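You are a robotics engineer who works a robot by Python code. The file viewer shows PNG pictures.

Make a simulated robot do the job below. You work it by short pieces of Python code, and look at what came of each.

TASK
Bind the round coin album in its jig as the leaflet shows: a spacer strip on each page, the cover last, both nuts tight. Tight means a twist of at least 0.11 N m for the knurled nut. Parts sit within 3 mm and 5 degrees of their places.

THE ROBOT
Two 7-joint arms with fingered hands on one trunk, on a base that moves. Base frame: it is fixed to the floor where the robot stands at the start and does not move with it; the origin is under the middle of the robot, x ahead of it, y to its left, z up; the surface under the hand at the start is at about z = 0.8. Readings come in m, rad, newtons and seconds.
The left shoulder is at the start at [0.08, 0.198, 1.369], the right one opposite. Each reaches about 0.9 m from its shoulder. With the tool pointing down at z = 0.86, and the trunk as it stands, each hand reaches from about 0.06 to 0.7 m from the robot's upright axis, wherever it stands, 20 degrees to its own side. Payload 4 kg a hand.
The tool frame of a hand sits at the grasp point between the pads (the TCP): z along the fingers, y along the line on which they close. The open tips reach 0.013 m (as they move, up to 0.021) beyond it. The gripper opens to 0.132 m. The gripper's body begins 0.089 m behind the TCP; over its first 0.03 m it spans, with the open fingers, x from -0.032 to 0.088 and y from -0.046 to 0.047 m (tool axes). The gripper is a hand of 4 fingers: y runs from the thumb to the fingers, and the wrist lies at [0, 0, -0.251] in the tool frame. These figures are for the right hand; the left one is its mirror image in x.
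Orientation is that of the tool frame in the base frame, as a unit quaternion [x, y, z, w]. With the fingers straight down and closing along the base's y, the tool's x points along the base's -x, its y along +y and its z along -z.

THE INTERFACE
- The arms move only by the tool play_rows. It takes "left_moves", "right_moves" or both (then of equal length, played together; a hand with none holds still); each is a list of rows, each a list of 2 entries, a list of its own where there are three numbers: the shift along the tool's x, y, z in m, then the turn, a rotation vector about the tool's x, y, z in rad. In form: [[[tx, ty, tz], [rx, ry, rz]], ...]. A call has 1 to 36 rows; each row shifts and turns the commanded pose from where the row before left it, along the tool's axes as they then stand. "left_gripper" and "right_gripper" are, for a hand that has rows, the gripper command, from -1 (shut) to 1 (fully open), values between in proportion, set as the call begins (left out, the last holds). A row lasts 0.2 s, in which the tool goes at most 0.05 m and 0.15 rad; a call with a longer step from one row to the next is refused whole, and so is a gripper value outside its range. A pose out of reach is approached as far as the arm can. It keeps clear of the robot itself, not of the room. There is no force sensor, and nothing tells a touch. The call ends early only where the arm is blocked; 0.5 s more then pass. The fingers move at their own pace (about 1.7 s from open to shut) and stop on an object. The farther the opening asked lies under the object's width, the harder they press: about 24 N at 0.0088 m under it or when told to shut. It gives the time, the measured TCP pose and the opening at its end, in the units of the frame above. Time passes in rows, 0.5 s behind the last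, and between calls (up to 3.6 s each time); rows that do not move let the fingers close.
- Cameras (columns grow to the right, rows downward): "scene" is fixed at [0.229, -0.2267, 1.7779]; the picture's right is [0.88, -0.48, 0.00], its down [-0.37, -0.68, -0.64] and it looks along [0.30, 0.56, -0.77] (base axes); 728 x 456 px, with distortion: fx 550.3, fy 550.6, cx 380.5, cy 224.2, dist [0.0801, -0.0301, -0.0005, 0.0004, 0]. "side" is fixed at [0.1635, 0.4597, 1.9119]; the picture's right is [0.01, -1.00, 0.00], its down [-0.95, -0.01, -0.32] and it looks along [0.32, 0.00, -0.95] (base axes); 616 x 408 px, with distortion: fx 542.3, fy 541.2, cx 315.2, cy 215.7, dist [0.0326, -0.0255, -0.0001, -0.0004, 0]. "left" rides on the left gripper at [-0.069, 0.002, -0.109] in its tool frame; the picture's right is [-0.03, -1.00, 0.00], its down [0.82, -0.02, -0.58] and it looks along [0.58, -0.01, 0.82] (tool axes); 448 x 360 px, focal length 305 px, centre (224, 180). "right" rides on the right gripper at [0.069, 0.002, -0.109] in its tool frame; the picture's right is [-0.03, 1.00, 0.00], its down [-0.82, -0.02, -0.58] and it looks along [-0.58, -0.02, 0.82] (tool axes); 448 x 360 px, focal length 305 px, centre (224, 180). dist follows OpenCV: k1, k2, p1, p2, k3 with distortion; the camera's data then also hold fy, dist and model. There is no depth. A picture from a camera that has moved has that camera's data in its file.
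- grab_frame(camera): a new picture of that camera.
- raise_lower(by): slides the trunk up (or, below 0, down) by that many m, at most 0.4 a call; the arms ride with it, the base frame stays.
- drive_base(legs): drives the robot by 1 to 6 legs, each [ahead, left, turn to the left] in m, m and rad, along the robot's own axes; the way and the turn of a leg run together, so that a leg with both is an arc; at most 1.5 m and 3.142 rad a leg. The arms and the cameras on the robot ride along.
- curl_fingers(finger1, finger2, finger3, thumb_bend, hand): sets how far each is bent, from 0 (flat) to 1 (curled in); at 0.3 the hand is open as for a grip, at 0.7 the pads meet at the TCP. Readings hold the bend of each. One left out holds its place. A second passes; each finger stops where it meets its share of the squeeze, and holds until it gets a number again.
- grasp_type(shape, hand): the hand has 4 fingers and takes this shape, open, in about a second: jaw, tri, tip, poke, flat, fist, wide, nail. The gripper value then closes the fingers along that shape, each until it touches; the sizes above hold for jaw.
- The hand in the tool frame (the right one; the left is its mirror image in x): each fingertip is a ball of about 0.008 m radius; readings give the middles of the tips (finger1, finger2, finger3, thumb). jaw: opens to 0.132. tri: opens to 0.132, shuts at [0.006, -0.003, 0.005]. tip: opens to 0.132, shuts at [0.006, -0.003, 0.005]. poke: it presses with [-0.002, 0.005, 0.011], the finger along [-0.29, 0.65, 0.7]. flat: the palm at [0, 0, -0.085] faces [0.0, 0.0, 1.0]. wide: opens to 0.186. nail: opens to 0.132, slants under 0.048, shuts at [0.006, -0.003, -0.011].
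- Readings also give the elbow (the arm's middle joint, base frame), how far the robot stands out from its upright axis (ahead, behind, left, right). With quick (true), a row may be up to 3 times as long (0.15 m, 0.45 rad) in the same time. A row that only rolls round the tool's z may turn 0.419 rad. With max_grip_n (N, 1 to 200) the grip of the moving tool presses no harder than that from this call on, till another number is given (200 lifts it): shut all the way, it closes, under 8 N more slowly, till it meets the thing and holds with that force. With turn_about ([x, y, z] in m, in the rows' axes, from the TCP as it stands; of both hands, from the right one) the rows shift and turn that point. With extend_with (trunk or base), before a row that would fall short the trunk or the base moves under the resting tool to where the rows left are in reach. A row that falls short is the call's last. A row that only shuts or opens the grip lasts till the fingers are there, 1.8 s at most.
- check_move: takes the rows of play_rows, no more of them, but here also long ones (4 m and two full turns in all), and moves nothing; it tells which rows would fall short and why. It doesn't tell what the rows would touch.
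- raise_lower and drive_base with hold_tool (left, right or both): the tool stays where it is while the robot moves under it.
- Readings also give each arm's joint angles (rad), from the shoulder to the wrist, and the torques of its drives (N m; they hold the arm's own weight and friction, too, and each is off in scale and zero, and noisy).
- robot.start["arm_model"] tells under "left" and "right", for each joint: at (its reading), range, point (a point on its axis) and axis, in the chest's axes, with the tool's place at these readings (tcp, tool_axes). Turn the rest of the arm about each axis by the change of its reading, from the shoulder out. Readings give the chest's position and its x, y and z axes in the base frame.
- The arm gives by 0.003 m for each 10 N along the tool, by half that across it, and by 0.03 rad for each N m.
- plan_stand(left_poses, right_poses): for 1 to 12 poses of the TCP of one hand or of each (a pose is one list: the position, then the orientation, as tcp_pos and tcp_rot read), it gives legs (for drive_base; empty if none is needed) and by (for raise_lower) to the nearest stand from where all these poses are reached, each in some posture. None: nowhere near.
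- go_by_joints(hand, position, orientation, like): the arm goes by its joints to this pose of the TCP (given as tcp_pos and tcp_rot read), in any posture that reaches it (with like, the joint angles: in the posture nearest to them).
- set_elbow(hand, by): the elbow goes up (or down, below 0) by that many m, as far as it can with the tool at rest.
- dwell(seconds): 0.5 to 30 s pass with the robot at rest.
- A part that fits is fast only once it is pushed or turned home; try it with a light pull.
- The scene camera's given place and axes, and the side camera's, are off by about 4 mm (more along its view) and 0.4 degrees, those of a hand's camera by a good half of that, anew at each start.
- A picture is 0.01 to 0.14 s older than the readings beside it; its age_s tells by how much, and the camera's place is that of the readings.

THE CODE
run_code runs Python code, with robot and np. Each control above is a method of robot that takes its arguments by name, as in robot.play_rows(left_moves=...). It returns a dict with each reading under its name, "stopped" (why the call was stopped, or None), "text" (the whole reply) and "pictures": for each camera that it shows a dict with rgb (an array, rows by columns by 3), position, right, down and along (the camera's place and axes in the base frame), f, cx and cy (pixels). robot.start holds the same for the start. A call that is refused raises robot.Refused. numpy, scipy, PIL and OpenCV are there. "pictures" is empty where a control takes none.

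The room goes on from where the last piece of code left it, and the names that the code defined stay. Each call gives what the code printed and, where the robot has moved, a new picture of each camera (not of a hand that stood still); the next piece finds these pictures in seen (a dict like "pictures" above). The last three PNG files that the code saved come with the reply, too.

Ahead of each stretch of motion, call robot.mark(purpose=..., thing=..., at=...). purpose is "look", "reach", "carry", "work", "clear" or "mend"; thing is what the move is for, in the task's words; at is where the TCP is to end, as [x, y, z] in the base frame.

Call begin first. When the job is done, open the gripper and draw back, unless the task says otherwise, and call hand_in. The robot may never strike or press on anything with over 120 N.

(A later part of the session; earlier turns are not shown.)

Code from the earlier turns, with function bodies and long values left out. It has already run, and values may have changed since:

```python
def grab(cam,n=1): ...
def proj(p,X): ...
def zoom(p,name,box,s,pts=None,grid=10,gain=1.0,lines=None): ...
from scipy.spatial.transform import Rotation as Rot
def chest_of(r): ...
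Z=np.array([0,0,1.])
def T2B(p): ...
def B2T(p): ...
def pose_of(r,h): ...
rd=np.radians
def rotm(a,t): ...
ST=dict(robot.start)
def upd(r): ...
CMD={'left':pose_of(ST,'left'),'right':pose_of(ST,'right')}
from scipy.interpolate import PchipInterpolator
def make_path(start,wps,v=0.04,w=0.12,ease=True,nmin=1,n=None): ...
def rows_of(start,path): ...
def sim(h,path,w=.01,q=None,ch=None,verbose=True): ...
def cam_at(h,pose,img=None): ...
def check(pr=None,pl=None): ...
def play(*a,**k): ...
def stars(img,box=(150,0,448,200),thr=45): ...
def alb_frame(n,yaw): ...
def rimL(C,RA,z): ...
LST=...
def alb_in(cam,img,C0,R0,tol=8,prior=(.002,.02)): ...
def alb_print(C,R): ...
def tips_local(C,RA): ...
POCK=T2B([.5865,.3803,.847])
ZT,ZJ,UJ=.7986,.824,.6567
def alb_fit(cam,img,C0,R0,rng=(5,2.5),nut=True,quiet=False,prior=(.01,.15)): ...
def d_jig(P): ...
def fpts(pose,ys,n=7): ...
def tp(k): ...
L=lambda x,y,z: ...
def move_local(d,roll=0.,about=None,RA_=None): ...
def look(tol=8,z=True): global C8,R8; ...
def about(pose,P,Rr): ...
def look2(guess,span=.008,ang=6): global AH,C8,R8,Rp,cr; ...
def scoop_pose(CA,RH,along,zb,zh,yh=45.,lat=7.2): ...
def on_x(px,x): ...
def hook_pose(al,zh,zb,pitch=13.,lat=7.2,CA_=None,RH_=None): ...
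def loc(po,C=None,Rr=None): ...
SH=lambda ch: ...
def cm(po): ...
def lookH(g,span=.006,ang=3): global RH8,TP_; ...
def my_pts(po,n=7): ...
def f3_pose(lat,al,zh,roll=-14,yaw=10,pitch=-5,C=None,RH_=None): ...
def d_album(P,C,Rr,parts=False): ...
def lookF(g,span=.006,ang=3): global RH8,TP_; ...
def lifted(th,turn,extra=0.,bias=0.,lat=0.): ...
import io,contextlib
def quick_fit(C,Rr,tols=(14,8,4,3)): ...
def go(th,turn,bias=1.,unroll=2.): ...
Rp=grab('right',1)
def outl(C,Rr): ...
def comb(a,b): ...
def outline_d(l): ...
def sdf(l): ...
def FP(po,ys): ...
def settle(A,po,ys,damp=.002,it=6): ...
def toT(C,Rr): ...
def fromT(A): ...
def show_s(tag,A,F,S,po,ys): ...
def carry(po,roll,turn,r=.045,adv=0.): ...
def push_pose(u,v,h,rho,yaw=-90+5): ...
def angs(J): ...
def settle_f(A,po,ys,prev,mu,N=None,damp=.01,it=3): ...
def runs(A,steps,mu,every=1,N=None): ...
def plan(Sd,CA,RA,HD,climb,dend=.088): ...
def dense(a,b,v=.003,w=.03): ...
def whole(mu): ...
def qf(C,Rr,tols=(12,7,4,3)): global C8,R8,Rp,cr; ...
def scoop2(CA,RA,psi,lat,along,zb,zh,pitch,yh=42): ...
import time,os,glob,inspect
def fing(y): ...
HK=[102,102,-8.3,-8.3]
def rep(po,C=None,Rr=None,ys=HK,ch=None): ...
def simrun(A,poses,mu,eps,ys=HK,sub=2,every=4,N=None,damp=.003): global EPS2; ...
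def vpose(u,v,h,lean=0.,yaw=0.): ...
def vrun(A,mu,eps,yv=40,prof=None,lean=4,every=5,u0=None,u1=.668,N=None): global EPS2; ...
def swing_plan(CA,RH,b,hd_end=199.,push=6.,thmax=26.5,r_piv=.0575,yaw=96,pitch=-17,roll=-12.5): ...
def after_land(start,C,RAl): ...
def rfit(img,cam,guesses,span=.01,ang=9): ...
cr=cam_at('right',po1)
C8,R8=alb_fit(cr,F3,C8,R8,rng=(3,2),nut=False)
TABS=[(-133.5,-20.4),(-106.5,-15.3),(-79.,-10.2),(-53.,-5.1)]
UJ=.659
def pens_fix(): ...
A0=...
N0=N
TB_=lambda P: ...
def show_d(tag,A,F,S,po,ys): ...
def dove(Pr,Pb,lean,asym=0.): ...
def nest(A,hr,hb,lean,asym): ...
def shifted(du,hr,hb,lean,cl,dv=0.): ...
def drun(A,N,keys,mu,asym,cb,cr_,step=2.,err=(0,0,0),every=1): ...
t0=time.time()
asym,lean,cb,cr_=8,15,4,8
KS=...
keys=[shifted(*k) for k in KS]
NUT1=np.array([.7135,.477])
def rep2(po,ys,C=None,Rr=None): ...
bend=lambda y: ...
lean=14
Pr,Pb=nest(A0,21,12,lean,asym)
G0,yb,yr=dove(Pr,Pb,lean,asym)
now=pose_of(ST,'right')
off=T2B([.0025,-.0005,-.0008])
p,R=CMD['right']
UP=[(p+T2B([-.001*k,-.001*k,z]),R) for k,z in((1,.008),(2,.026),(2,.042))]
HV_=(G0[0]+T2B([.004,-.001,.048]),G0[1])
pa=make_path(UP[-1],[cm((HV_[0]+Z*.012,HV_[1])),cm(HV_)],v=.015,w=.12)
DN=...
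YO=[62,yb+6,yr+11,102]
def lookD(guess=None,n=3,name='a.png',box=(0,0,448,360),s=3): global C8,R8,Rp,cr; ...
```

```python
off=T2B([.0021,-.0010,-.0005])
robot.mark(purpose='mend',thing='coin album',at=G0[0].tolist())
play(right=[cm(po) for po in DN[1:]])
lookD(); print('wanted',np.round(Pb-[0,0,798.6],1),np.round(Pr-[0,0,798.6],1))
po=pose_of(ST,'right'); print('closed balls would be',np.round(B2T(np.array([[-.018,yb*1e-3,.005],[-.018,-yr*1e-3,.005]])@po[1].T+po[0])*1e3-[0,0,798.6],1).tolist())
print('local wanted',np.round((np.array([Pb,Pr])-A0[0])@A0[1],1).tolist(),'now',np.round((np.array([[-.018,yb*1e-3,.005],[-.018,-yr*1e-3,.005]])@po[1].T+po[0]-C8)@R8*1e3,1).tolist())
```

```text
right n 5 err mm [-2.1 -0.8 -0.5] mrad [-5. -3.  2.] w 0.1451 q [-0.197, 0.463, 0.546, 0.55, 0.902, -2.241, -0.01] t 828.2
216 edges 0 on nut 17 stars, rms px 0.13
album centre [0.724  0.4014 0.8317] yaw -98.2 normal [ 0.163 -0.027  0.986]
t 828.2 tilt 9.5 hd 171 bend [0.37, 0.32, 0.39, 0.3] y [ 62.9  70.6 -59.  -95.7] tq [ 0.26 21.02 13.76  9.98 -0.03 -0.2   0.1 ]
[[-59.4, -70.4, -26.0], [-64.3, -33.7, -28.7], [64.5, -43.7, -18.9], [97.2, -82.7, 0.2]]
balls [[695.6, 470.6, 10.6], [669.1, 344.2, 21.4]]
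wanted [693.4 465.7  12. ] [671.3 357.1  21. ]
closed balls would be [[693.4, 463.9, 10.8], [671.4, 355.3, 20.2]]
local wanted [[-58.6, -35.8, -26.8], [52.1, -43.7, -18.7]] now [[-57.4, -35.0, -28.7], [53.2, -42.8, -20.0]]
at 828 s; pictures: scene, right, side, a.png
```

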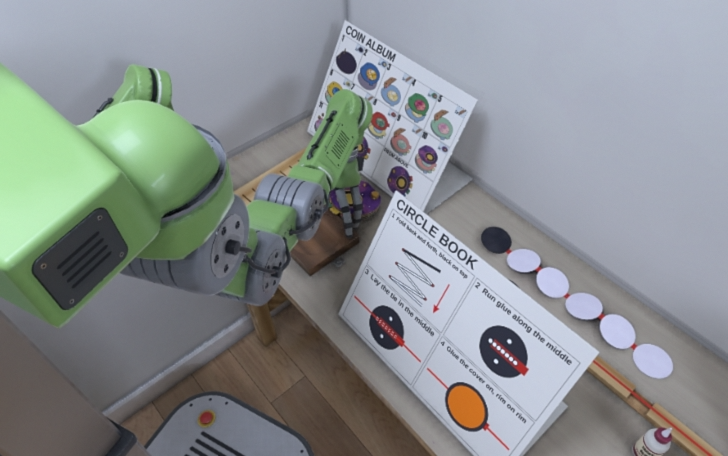

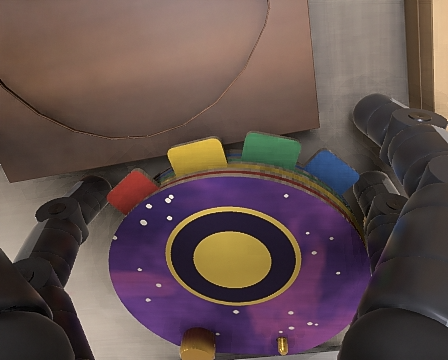

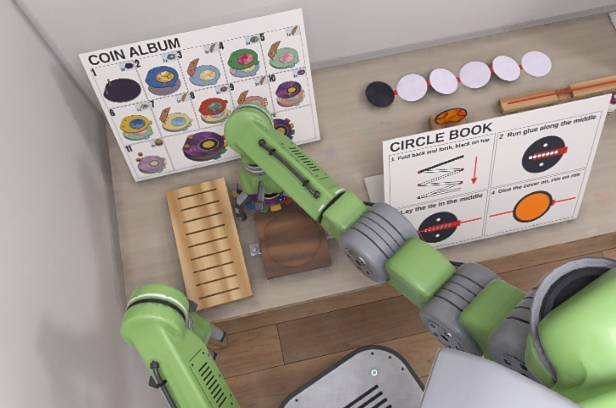

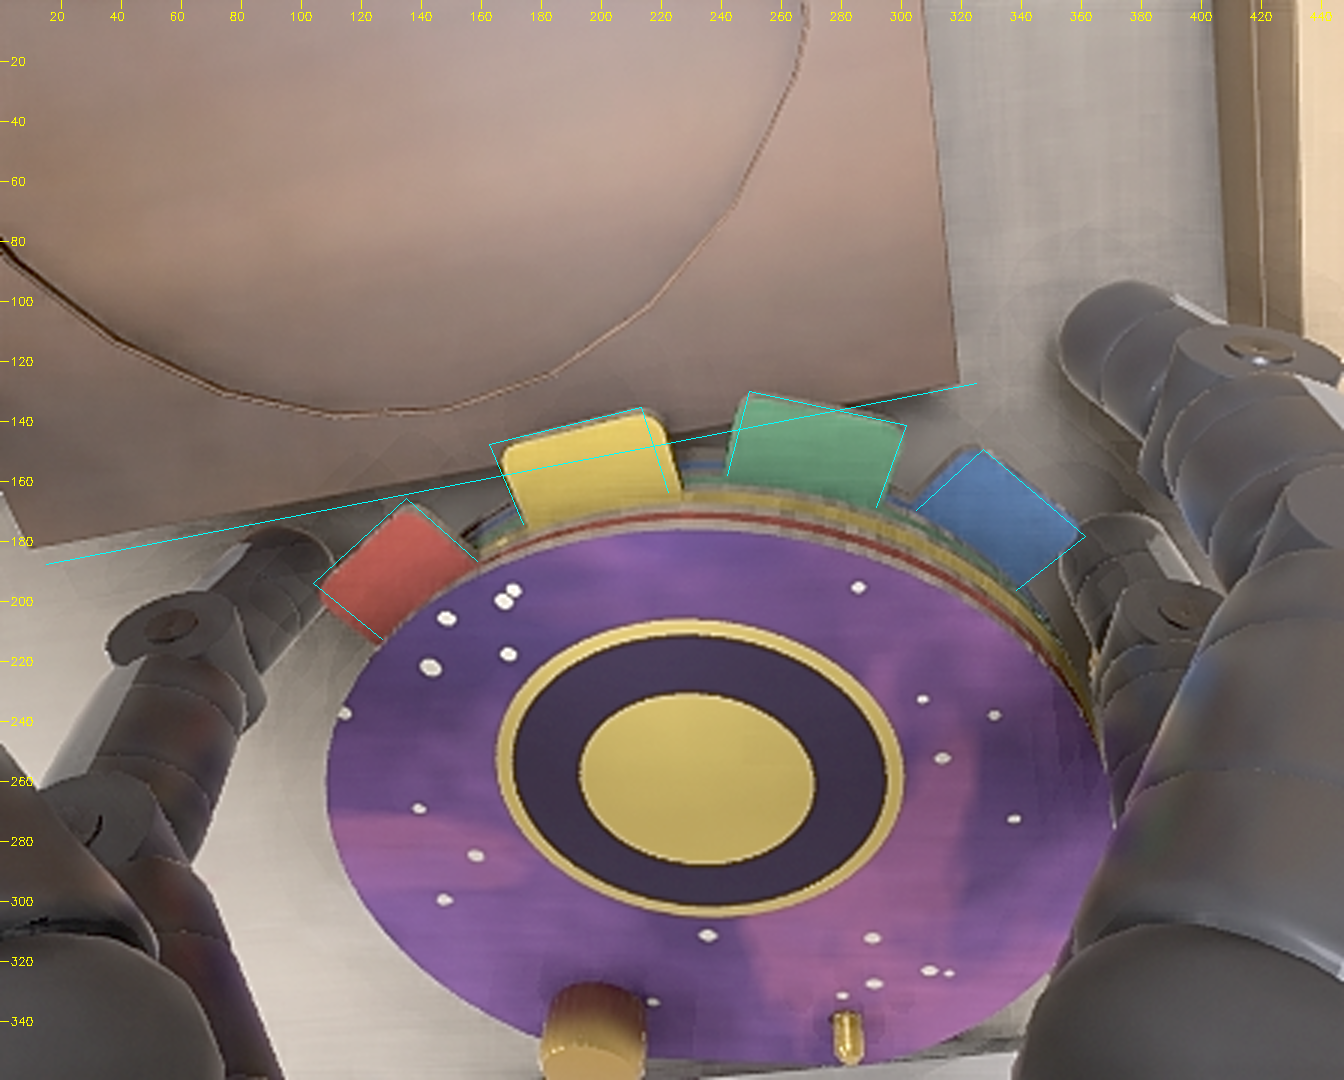

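```python
robot.mark(purpose='mend',thing='coin album',at=G0[0].tolist())
upd(robot.curl_fingers(finger2=bend(66.5),finger3=bend(48.5),hand='right'))
ns,l=lookD(name='b.png',n=1)
if ns>=10 and np.degrees(np.arccos(R8[2,2]))>8.5:
    upd(robot.curl_fingers(finger2=bend(60.5),finger3=bend(38.5),hand='right'))
    ns,l=lookD(n=1)
```

```text
216 edges 0 on nut 18 stars, rms px 0.13
album centre [0.724  0.4015 0.8318] yaw -98.2 normal [ 0.161 -0.028  0.987]
t 829.0 tilt 9.4 hd 170 bend [0.37, 0.34, 0.45, 0.3] y [ 62.9  67.1 -49.8 -95.7] tq [ 0.17 20.99 14.05  9.48  0.01 -0.13  0.01]
[[-59.3, -70.4, -25.8], [-60.8, -34.9, -28.7], [55.5, -43.5, -20.0], [97.3, -82.8, 0.4]]
balls [[694.0, 467.4, 11.0], [670.4, 353.2, 20.4]]
216 edges 0 on nut 16 stars, rms px 0.13
album centre [0.726  0.4037 0.8322] yaw -99.8 normal [ 0.164 -0.041  0.986]
t 830.3 tilt 9.7 hd 166 bend [0.37, 0.36, 0.51, 0.3] y [ 62.9  64.3 -40.4 -95.7] tq [ 0.66 21.85 14.25  9.65 -0.03 -0.17  0.02]
[[-54.5, -73.5, -27.9], [-54.2, -38.5, -29.3], [50.1, -42.7, -21.7], [101.9, -81.8, 0.4]]
balls [[693.0, 464.7, 11.9], [672.4, 362.2, 18.9]]
at 830 s; pictures: scene, side, b.png, a.png
```

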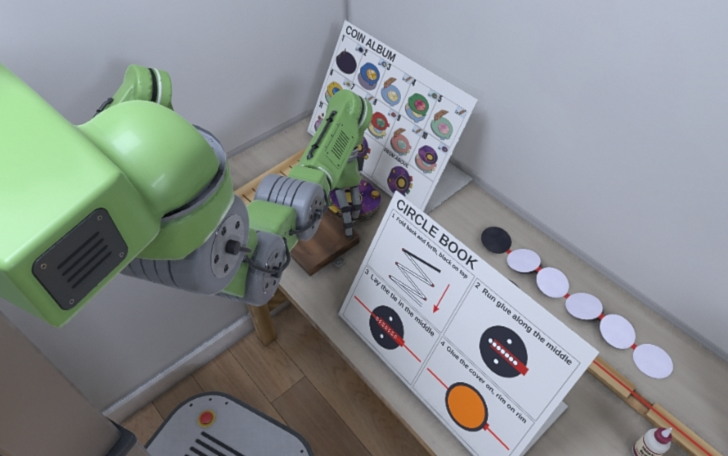

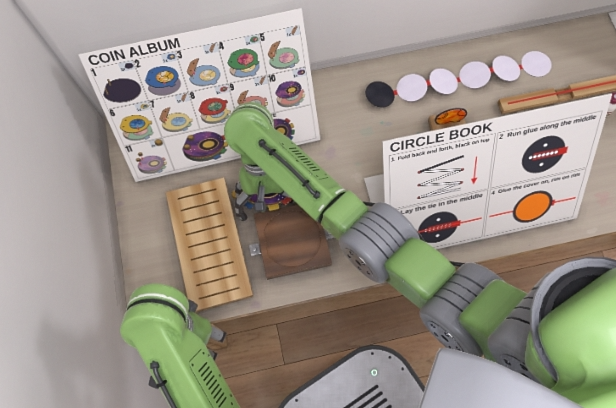

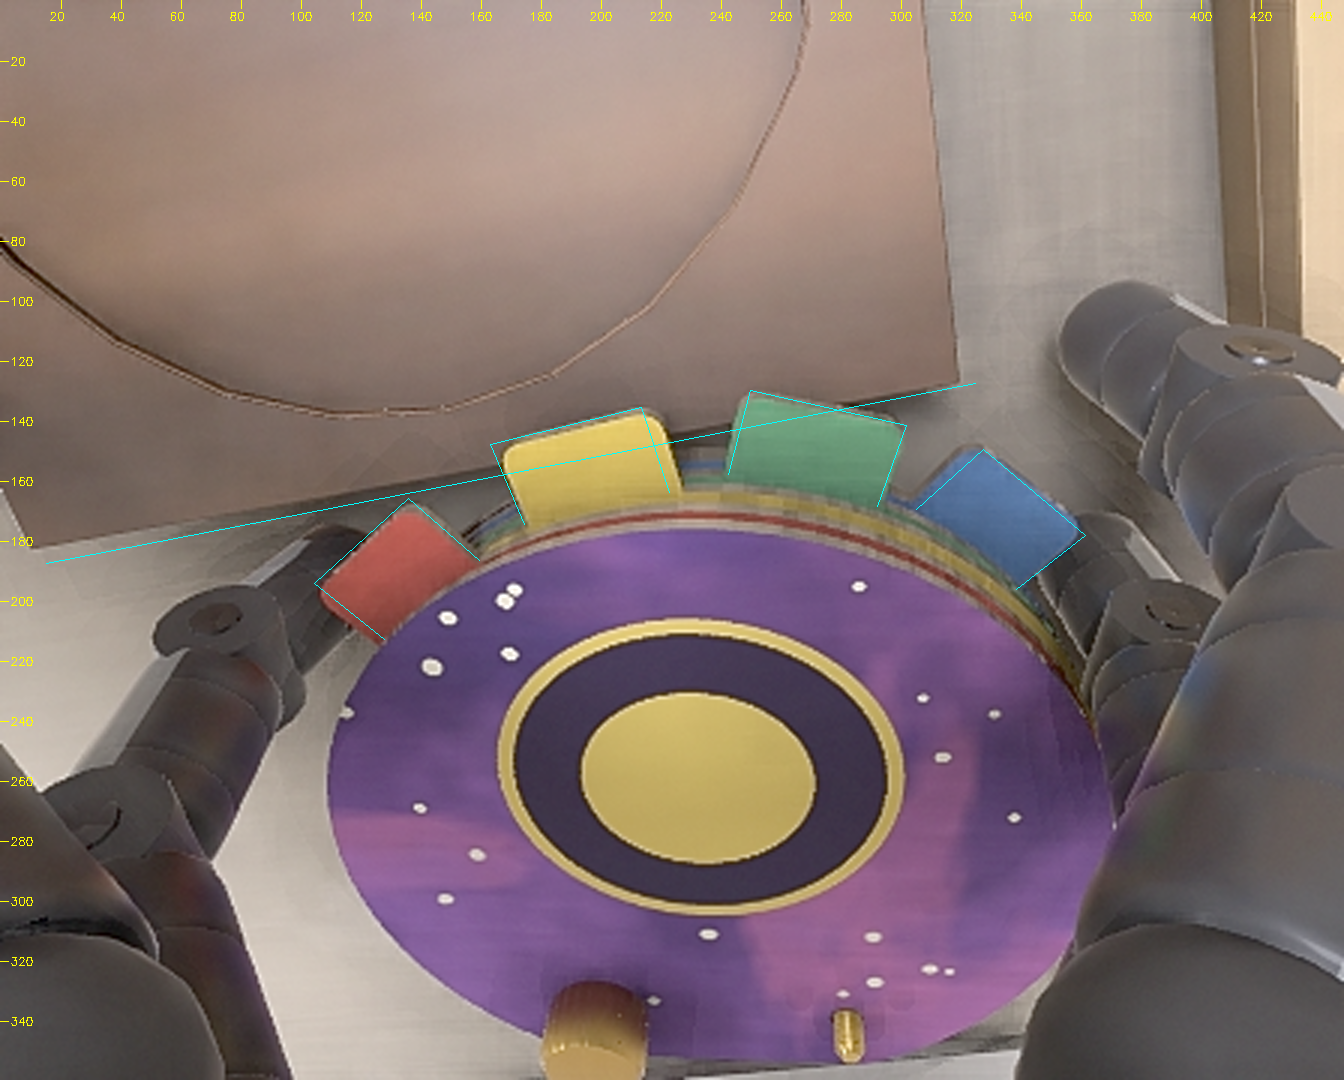

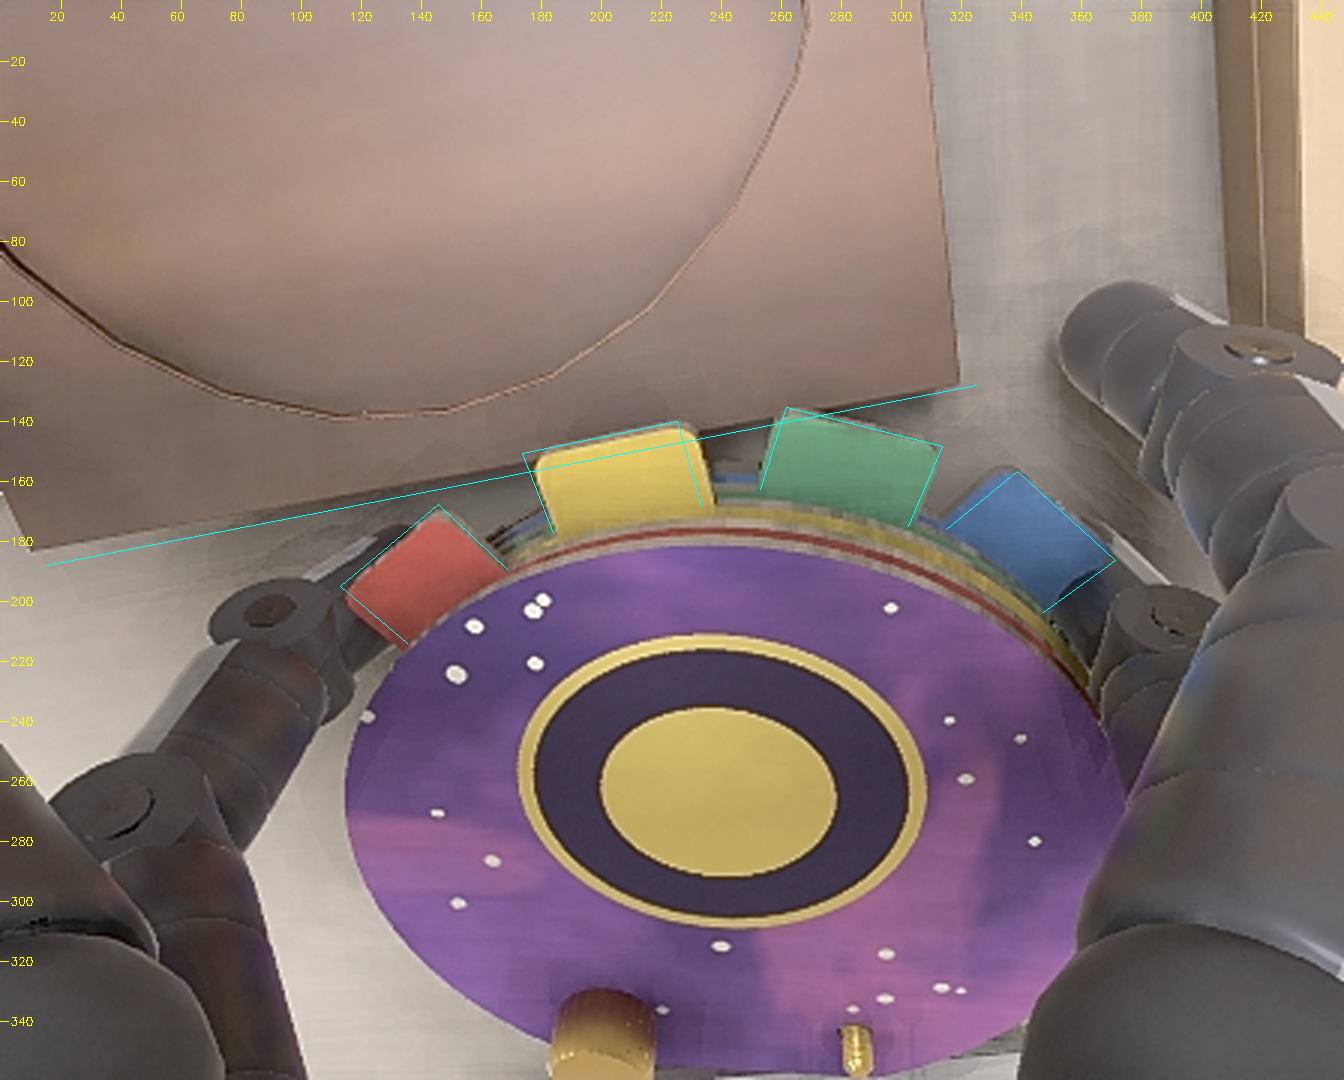

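```python
def qd(guess=None):
    global C8,R8,Rp,cr
    Rp=grab('right',1); p,R=pose_of(ST,'right'); cr=cam_at('right',(p,R)); S=stars(Rp); best=None
    for C,Rr in guess or [(C8,R8)]:
        with contextlib.redirect_stdout(io.StringIO()):
            for tol in(16,9,5,3): C,Rr=alb_in(cr,Rp,C,Rr,tol=tol,prior=(.005,.15))
        n=int((np.linalg.norm(proj(cr,C+LST@Rr.T)[:,None]-S[None],axis=2).min(1)<.7).sum())
        if best is None or n>best[0]: best=(n,C,Rr)
        if n>=12: break
    n,C8,R8=best; l=((np.array(ST['right_fingertips'])@R.T+p-C8)@R8)*1e3; x=B2T(R8[:,0]); n_=B2T(R8[:,2]); th=np.degrees(np.arccos(n_[2]))
    print('t',ST['time'],'stars',n,'c',np.round(B2T(C8),4),'tilt %.1f hd %.0f yaw %.1f'%(th,np.degrees(np.arctan2(-n_[1],-n_[0]))%360,np.degrees(np.arctan2(x[1],x[0]))),'blue',np.round(l[1],1),'red',np.round(l[2],1),'y',np.round(np.array(ST['right_fingertips'])[1:3,1]*1e3,1)); return n,th,l
def dpose(du,hr,hb,lean,dv=0.):
    a,b,ln,_=shifted(du,hr,hb,lean,1,dv); return cm(dove(a,b,ln,asym)[0])
def alb_guess(du,th,hd,yaw=-99.):
    PV=T2B([.776-du*1e-3,.397,ZT]); R0=alb_frame(Z,yaw); C0=T2B([.7225-du*1e-3,.404,.8241]); ax=T2B([np.sin(rd(hd)),-np.cos(rd(hd)),0]); return about((C0,R0),PV,rotm(ax,rd(th)))
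print(np.round(B2T(alb_guess(0,9.7,166)[0]),4),np.round(B2T(alb_guess(0,9.7,166)[1][:,2]),3))
L1=[dpose(*k) for k in((0,25,12.5,14),(0,31,14,14),(-.5,37,17,14),(-1,42,21,14),(-1,44,23,14))]
L2=[dpose(*k) for k in((2,45,24,14),(9,46,25.5,14.5,.3),(18,47,27,15,.6),(27,48,28.5,15.5,1),(35,48.5,29.5,16,1),(40,48.5,30,16,1))]
G1=[alb_guess(0,t,h) for t,h in((17,178),(15,180),(19,180),(13,175),(15,195),(10,170))]; G2=[alb_guess(d,t,180) for d,t in((40,21),(37,20),(34,19),(30,18),(24,17),(18,16))]
assert check(L1+L2)
n,th,l=qd(); log=[Rp]
if n>=10 and th>7:
    robot.mark(purpose='mend',thing='coin album',at=L2[-1][0].tolist())
    play(right=L1); n,th,l=qd(G1); log.append(Rp)
    Bm=B2T(rimL(C8,R8,-.0255)); lead=Bm[Bm[:,0].argmin()]; print('leading bottom edge',np.round(lead,4))
    if n>=9 and th>14.5 and lead[2]>ZJ+.002:
        play(right=L2); n,th,l=qd(G2); log.append(Rp)
for i,f_ in enumerate(log): zoom(f_,'abc'[i]+'.png',(0,60,448,360),2.4,grid=20,gain=1.5)
```

```text
[0.7274 0.4028 0.8328] [ 0.163 -0.041  0.986]
every row is in reach
t 830.3 stars 15 c [0.7261 0.4037 0.8322] tilt 9.7 hd 166 yaw -99.8 blue [-54.2 -38.6 -29.2] red [ 50.1 -42.8 -21.6] y [ 64.3 -40.4]
right n 5 err mm [-2.9 -0.  -1. ] mrad [ 1. -3.  1.] w 0.1451 q [-0.23, 0.581, 0.513, 0.431, 0.883, -2.306, 0.075] t 831.6
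t 831.6 stars 14 c [0.7283 0.4056 0.8418] tilt 19.8 hd 185 yaw -100.3 blue [-52.6 -36.6 -30.2] red [ 49.8 -42.  -22.4] y [ 62.4 -40.4]
leading bottom edge [0.6632 0.4062 0.838 ]
right n 6 err mm [-1.9  0.2 -0.4] mrad [-3. -6. -2.] w 0.1451 q [-0.257, 0.344, 0.782, 0.457, 1.011, -2.419, 0.194] t 833.2
t 833.2 stars 13 c [0.6895 0.4061 0.8451] tilt 24.0 hd 181 yaw -100.0 blue [-52.7 -36.3 -30. ] red [ 49.8 -42.8 -23.8] y [ 62.4 -40.4]
at 833 s; pictures: scene, right, side, a.png, b.png, c.png
```

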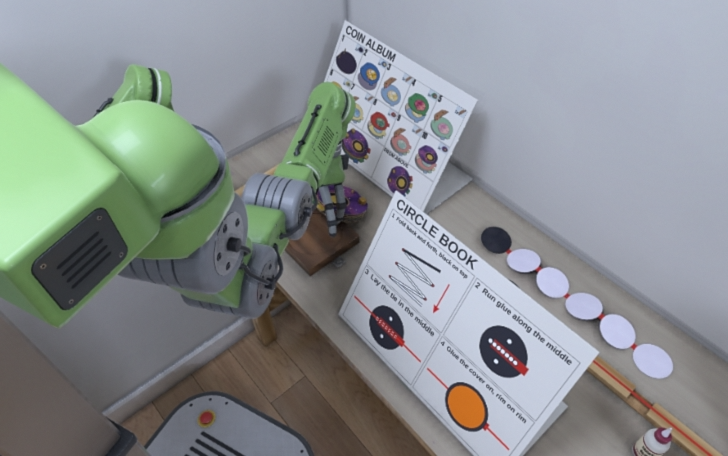

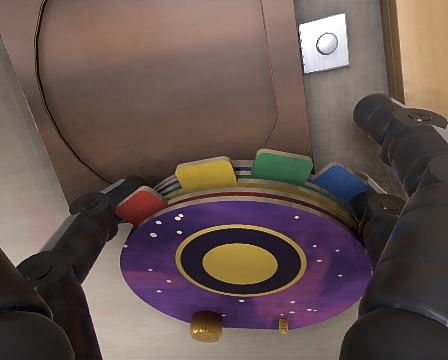

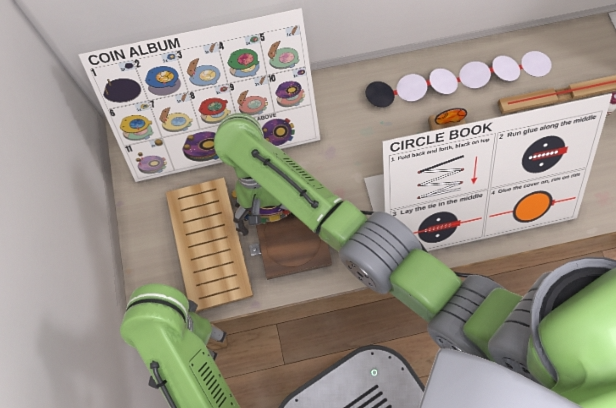

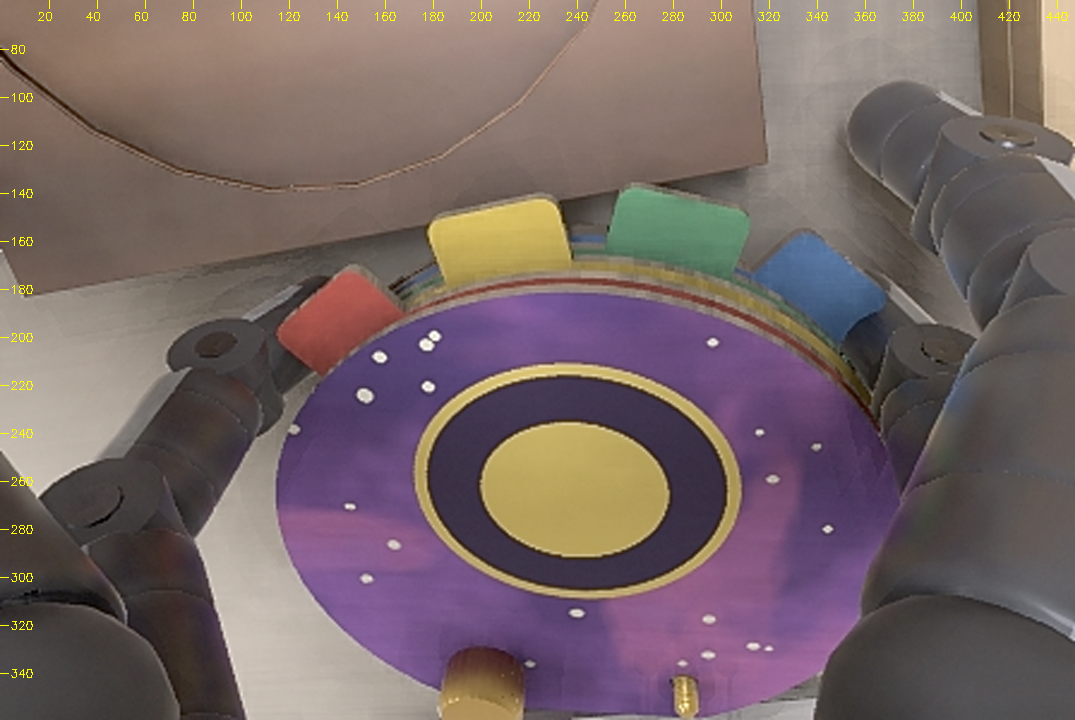

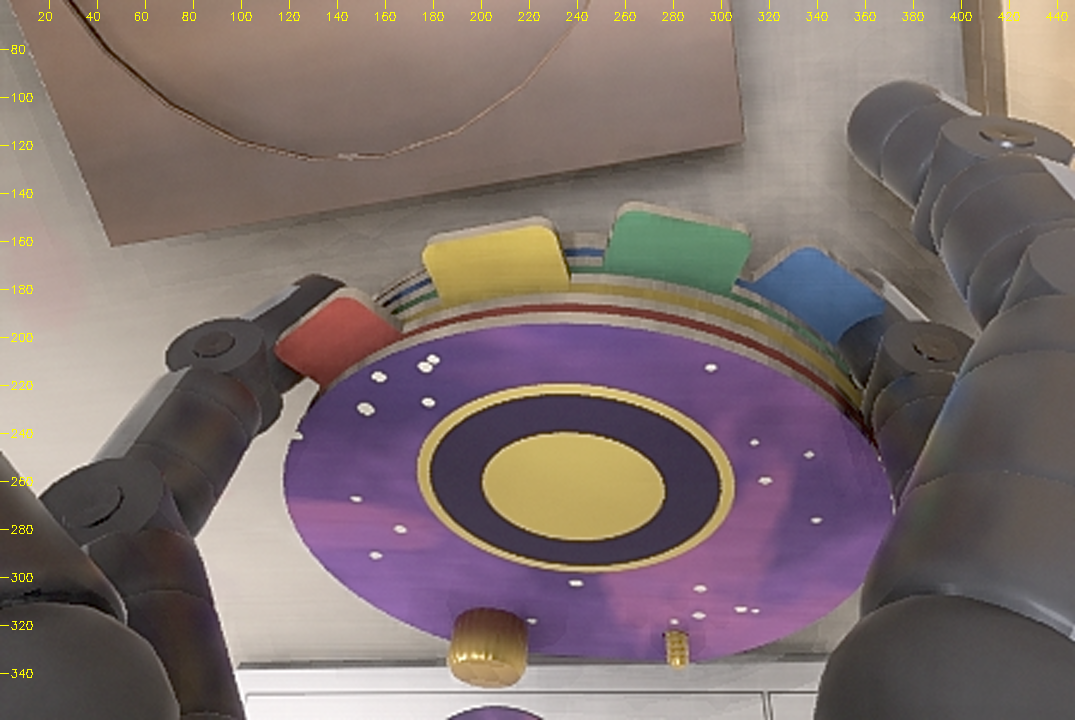

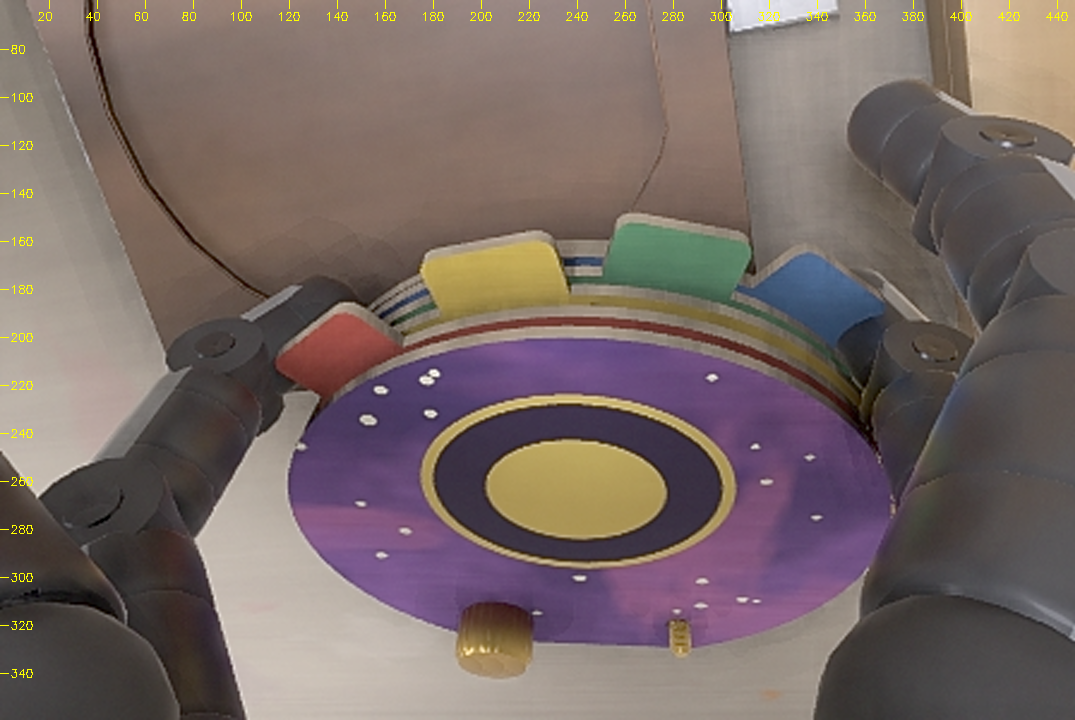

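```python
now=pose_of(ST,'right'); off=CMD['right'][0]-now[0]; dR=np.eye(3)
BL=(np.array([[-.018,-yr*1e-3,.005],[-.018,yb*1e-3,.005]])@now[1].T+now[0]-C8)@R8; print(np.round(BL*1e3,1))
TE=np.array([0,.053,-.0255]); T0=B2T(C8+R8@TE); print('trailing edge',np.round(T0,4))
def alb_at(T,th,yaw,hd=None):
    hd=yaw+270 if hd is None else hd; Rr=rotm(T2B([np.sin(rd(hd)),-np.cos(rd(hd)),0]),rd(th))@alb_frame(Z,yaw); return T2B(T)-Rr@TE,Rr
def hand_at(A,lean):
    b=B2T(A[0]+BL@A[1].T)*1e3; return cm(dove(b[0],b[1],lean,asym)[0])
Aq=alb_at(T0,24,-99.6,181); print('model of now',np.round(B2T(Aq[0]-C8)*1e3,1),np.round(np.degrees(Rot.from_matrix(Aq[1]@R8.T).as_rotvec()),1),'hand',np.round(B2T(hand_at(Aq,16)[0]-CMD['right'][0])*1e3,1))
UE=.658; v0=T0[1]; dz0=T0[2]-ZT-0.0014
AK=[(alb_at([UE+d,v0,T0[2]],t,-99.6,181),ln) for d,t,ln in((T0[0]-UE-.004,24.8,17),(.060,26.8,19),(.051,29,21),(.043,31,23))]
for s,t,ln in((.039,28.5,22),(.027,24,20),(.015,19.5,17),(.003,16,15),(-.008,14,14),(-.014,13.5,13)):
    T=[UE+s*np.cos(rd(t)),v0,ZJ+.0015-max(s,0)*np.sin(rd(t))]; AK.append((alb_at(T,t,-99.6,180),ln))
pa=[hand_at(*k) for k in AK]
for (A,ln),po in zip(AK,pa):
    b=B2T(A[0]+BL@A[1].T)*1e3-[0,0,798.6]; print(np.round(B2T(A[0]),3),np.round(b[:,2],0),end=' '); rep2((po[0]-off,po[1]),[62,62.4,40.4,96],*A)
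print(np.round([[np.linalg.norm(a),np.linalg.norm(b)] for a,b in rows_of(CMD['right'],pa)],3).T)
Q,cl,_=sim('right',pa,w=.11); assert cl>.03 and check(pa)
n,th,l=qd()
if n>=10 and th>21 and l[1][1]>-40 and l[2][2]<-14:
    robot.mark(purpose='mend',thing='coin album',at=pa[-1][0].tolist())
    play(right=pa); A=AK[-1][0]; n,th,l=qd([A,(A[0]+T2B([.004,0,0]),A[1]),alb_at([UE-.012,v0,ZJ],10,-99.6,180),alb_at([UE-.005,v0,ZJ],0,-99.6,180)])
zoom(Rp,'a.png',(0,0,448,360),2.4,grid=20,gain=1.5)
```

```text
[[ 56.9 -43.4 -22.6]
 [-53.9 -36.5 -30.2]]
trailing edge [0.7267 0.3959 0.8007]
model of now [-0.2 -1.1  0.1] [0.3 0.1 1.3] hand [-0.2 -2.6  0.2]
[0.686 0.405 0.846] [49. 31.] album [12.4 -4.9 -2.  41.4] jig [17.3  5.4 14.3 46.3] nut 52 rack 15 table 22.8
[0.683 0.405 0.847] [52. 33.] album [12.4 -4.9 -2.  41.4] jig [19.8  6.7 17.5 50.9] nut 56 rack 17 table 25.3
[0.676 0.405 0.848] [56. 36.] album [12.4 -4.9 -2.  41.4] jig [22.7  8.3 21.  55.7] nut 64 rack 19 table 28.1
[0.669 0.405 0.849] [59. 38.] album [12.4 -4.9 -2.  41.4] jig [25.5 10.  24.1 60.1] nut 70 rack 21 table 30.5
[0.659 0.405 0.854] [61. 42.] album [12.2 -4.8 -2.  41.2] jig [28.  12.8 26.1 60.8] nut 81 rack 22 table 34.2
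[0.645 0.405 0.859] [61. 44.] album [11.8 -4.5 -2.  40.9] jig [28.7 14.3 26.6 59.6] nut 93 rack 23 table 36.1
[0.631 0.405 0.862] [60. 44.] album [11.6 -4.4 -2.  40.7] jig [27.4 14.4 25.1 55.8] nut 105 rack 23 table 36.1
[0.618 0.405 0.864] [58. 43.] album [11.5 -4.3 -2.  40.5] jig [26.  13.9 23.4 52.3] nut 117 rack 22 table 35.6
[0.606 0.405 0.863] [55. 42.] album [11.4 -4.3 -2.  40.4] jig [24.  12.4 20.8 49.1] nut 127 rack 20 table 33.7
[0.6   0.405 0.862] [54. 41.] album [11.4 -4.3 -2.  40.5] jig [23.  11.8 19.9 48.7] nut 133 rack 19 table 33.0
[[0.005 0.005 0.008 0.007 0.011 0.013 0.014 0.013 0.012 0.006]
 [0.026 0.035 0.035 0.035 0.024 0.038 0.054 0.037 0.019 0.017]]
right rows 10 ik err 0.0002 leaflet clr 0.107 q end [-0.36 -0.15  1.21  0.62  1.07 -2.46  0.34] qmin [-0.36 -0.15  0.75  0.31  1.02 -2.52  0.17] qmax [-0.24  0.42  1.21  0.62  1.16 -2.43  0.34]
every row is in reach
t 833.2 stars 13 c [0.6895 0.4061 0.8451] tilt 24.0 hd 181 yaw -100.0 blue [-52.7 -36.3 -30. ] red [ 49.8 -42.8 -23.8] y [ 62.4 -40.4]
right n 10 err mm [-3.3 -0.3 -1.1] mrad [-5. -7.  0.] w 0.1451 q [-0.368, -0.176, 1.218, 0.654, 1.084, -2.489, 0.361] t 835.7
t 835.7 stars 15 c [0.6013 0.4042 0.8627] tilt 13.8 hd 189 yaw -97.4 blue [-52.8 -37.6 -29.3] red [ 46.5 -46.8 -26. ] y [ 60.9 -38.9]
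at 836 s; pictures: scene, right, side, a.png
```

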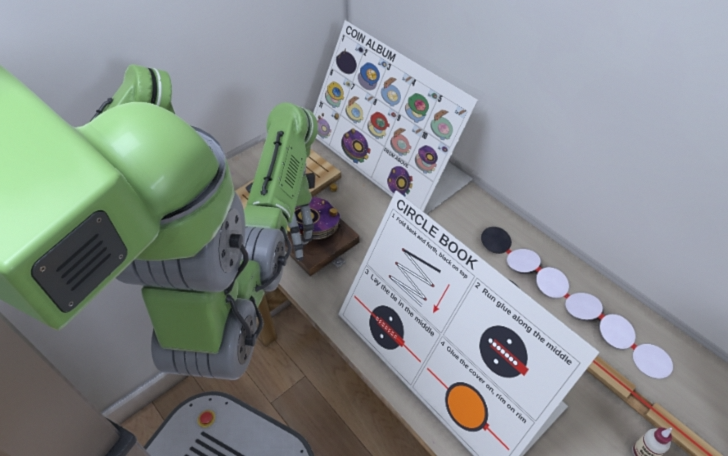

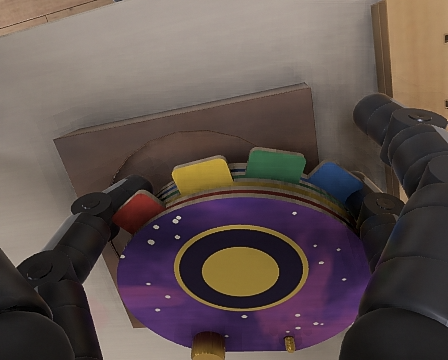

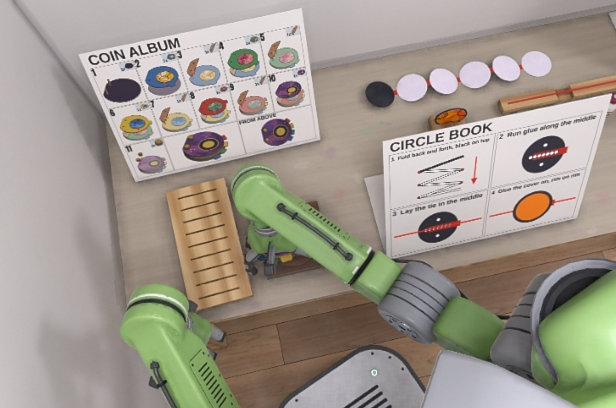

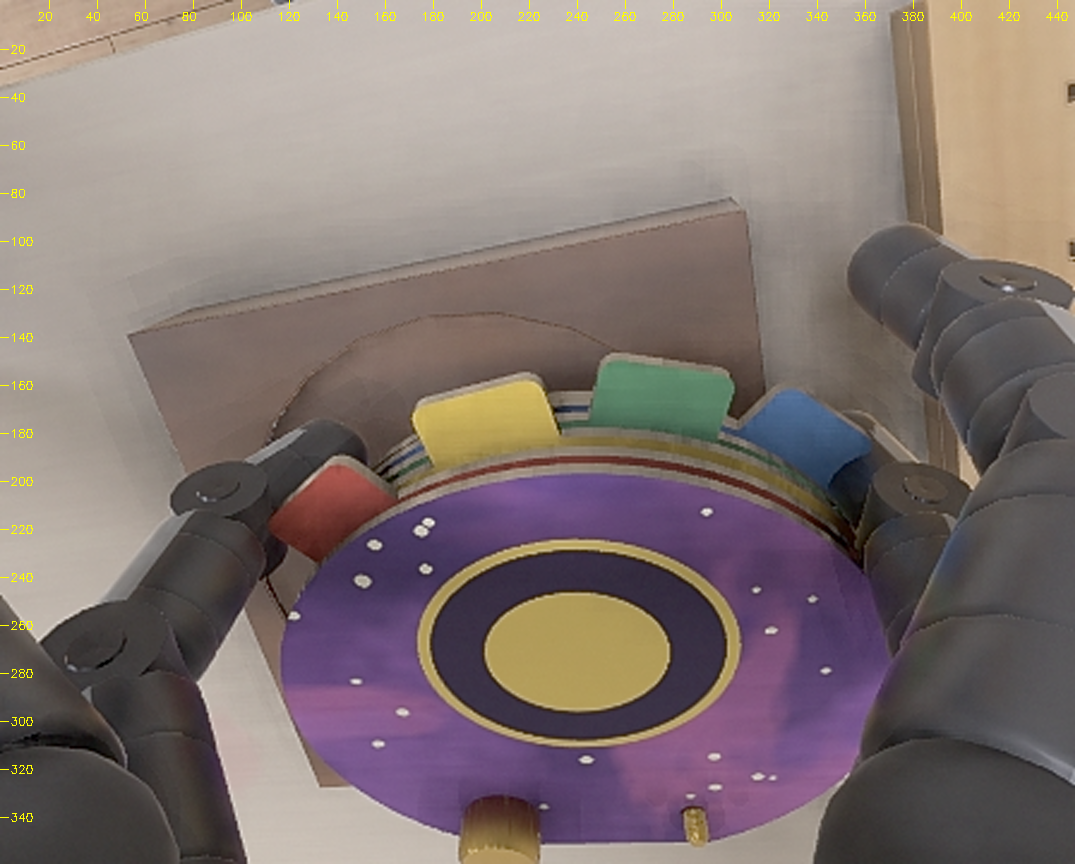

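```python
TABS=list(TABS); now=pose_of(ST,'right'); off=CMD['right'][0]-now[0]; Tb_=C8+R8@TE; T0=B2T(Tb_); x=B2T(R8[:,0]); y0=np.degrees(np.arctan2(x[1],x[0])); print(np.round(T0,4),y0,np.round(B2T(POCK),4))
KT=np.array([(y0,T0[0],T0[1]),(-95,.637,.3995),(-89,.624,.399),(-75,.611,.402),(-55,.600,.408),(-35,.592,.416),(-15,.588,.422),(-.6,.587,.426)])
def planar(po,yaw,u,v,dz=0.):
    Rz_=rotm(Z,rd(yaw-y0)); return T2B([u,v,T0[2]+dz])+Rz_@(po[0]-Tb_),Rz_@po[1]
ys_=[-96.3,-94.5,-91,-85,-77.5,-69.5,-61.5,-53.5,-45.5,-37.5,-29.5,-21.5,-13.5,-6.5,-2,-.6]
fu,fv=PchipInterpolator(KT[:,0],KT[:,1]),PchipInterpolator(KT[:,0],KT[:,2])
pa=[];AA=[]
for y_ in ys_:
    dz=-.0015*np.clip((y_+90)/20,0,1); pa.append(cm(planar((CMD['right'][0]-off,CMD['right'][1]),y_,fu(y_),fv(y_),dz))); AA.append(planar((C8,R8),y_,fu(y_),fv(y_),dz))
for po,A in list(zip(pa,AA))[::3]: print(np.round(B2T(A[0]),3),np.round(B2T(po[0]-po[1][:,2]*.251),3),end=' '); rep2((po[0]-off,po[1]),[62,61,39,96],*A)
print(np.round([[np.linalg.norm(a),np.linalg.norm(b)] for a,b in rows_of(CMD['right'],pa)],3).T)
Q,cl,_=sim('right',pa,w=.11); assert cl>.025 and check(pa)
n,th,l=qd(); log=[]
if n>=10 and th>11:
    robot.mark(purpose='carry',thing='coin album',at=pa[-1][0].tolist())
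    play(right=pa[:7]); A=AA[6]; n,th,l=qd([A,(A[0],rotm(Z,rd(-5))@A[1]),(A[0],rotm(Z,rd(5))@A[1])]); log.append(Rp)
    if n>=9 and th>10 and l[1][1]>-43 and l[2][1]>-52:
        play(right=pa[7:]); A=AA[-1]; n,th,l=qd([A,(A[0],rotm(Z,rd(-5))@A[1]),(A[0],rotm(Z,rd(5))@A[1])]); log.append(Rp)
for i,f_ in enumerate(log): zoom(f_,'abc'[i]+'.png',(0,0,448,360),2.4,grid=20,gain=1.5)
```

```text
[0.6464 0.3957 0.8259] -97.3663437185595 [0.5865 0.3803 0.847 ]
[0.597 0.406 0.863] [0.595 0.425 1.099] album [14.1 -5.4 -2.5 40.9] jig [22.2 10.7 19.  49.2] nut 139 rack 19 table 32.5
[0.573 0.398 0.862] [0.569 0.416 1.099] album [14.1 -5.4 -2.5 40.9] jig [25.7  6.7 18.6 52.9] nut 173 rack 38 table 32.1
[0.562 0.386 0.861] [0.551 0.399 1.098] album [14.1 -5.4 -2.5 40.9] jig [45.8 13.3 17.5 66.9] nut 208 rack 69 table 31.0
[0.563 0.38  0.861] [0.548 0.387 1.098] album [14.1 -5.4 -2.5 40.9] jig [41.6 15.9 17.5 71.8] nut 206 rack 101 table 31.0
[0.575 0.379 0.861] [0.559 0.377 1.098] album [14.1 -5.4 -2.5 40.9] jig [17.3  5.6 17.5 58.2] nut 176 rack 130 table 31.0
[0.584 0.38  0.861] [0.569 0.374 1.098] album [14.1 -5.4 -2.5 40.9] jig [14.5  5.6 17.5 53. ] nut 155 rack 142 table 31.0
[[0.005 0.007 0.011 0.013 0.013 0.013 0.012 0.011 0.011 0.011 0.012 0.013 0.014 0.013 0.009 0.003]
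 [0.019 0.031 0.061 0.105 0.131 0.14  0.14  0.14  0.14  0.14  0.14  0.14  0.14  0.122 0.079 0.024]]
right rows 16 ik err 0.0001 leaflet clr 0.056 q end [-0.32 -0.12  0.64  1.42  0.84 -2.65 -1.37] qmin [-0.4  -0.39  0.64  0.64  0.84 -2.76 -1.37] qmax [-0.32 -0.12  1.27  1.42  1.11 -2.49  0.35]
every row is in reach
t 835.7 stars 15 c [0.6013 0.4042 0.8627] tilt 13.8 hd 189 yaw -97.4 blue [-52.8 -37.6 -29.3] red [ 46.5 -46.8 -26. ] y [ 60.9 -38.9]
right n 7 err mm [-2.7 -1.1 -2.2] mrad [ 2. -3. -4.] w 0.1451 q [-0.401, -0.433, 1.292, 0.873, 1.028, -2.609, -0.169] t 837.6
t 837.6 stars 15 c [0.5638 0.3837 0.8606] tilt 14.5 hd 227 yaw -61.1 blue [-53.7 -39.4 -30.8] red [ 46.8 -47.8 -27.6] y [ 58.9 -42. ]
right n 9 err mm [-2.8 -0.3 -1.5] mrad [-3. -5.  1.] w 0.1451 q [-0.323, -0.267, 0.892, 1.234, 0.696, -2.475, -1.491] t 839.9
t 839.9 stars 16 c [0.5855 0.3808 0.8609] tilt 14.0 hd 289 yaw 0.3 blue [-54.5 -39.3 -31.2] red [ 47.5 -48.5 -26.7] y [ 60.5 -42. ]
at 840 s; pictures: scene, right, side, a.png, b.png
```

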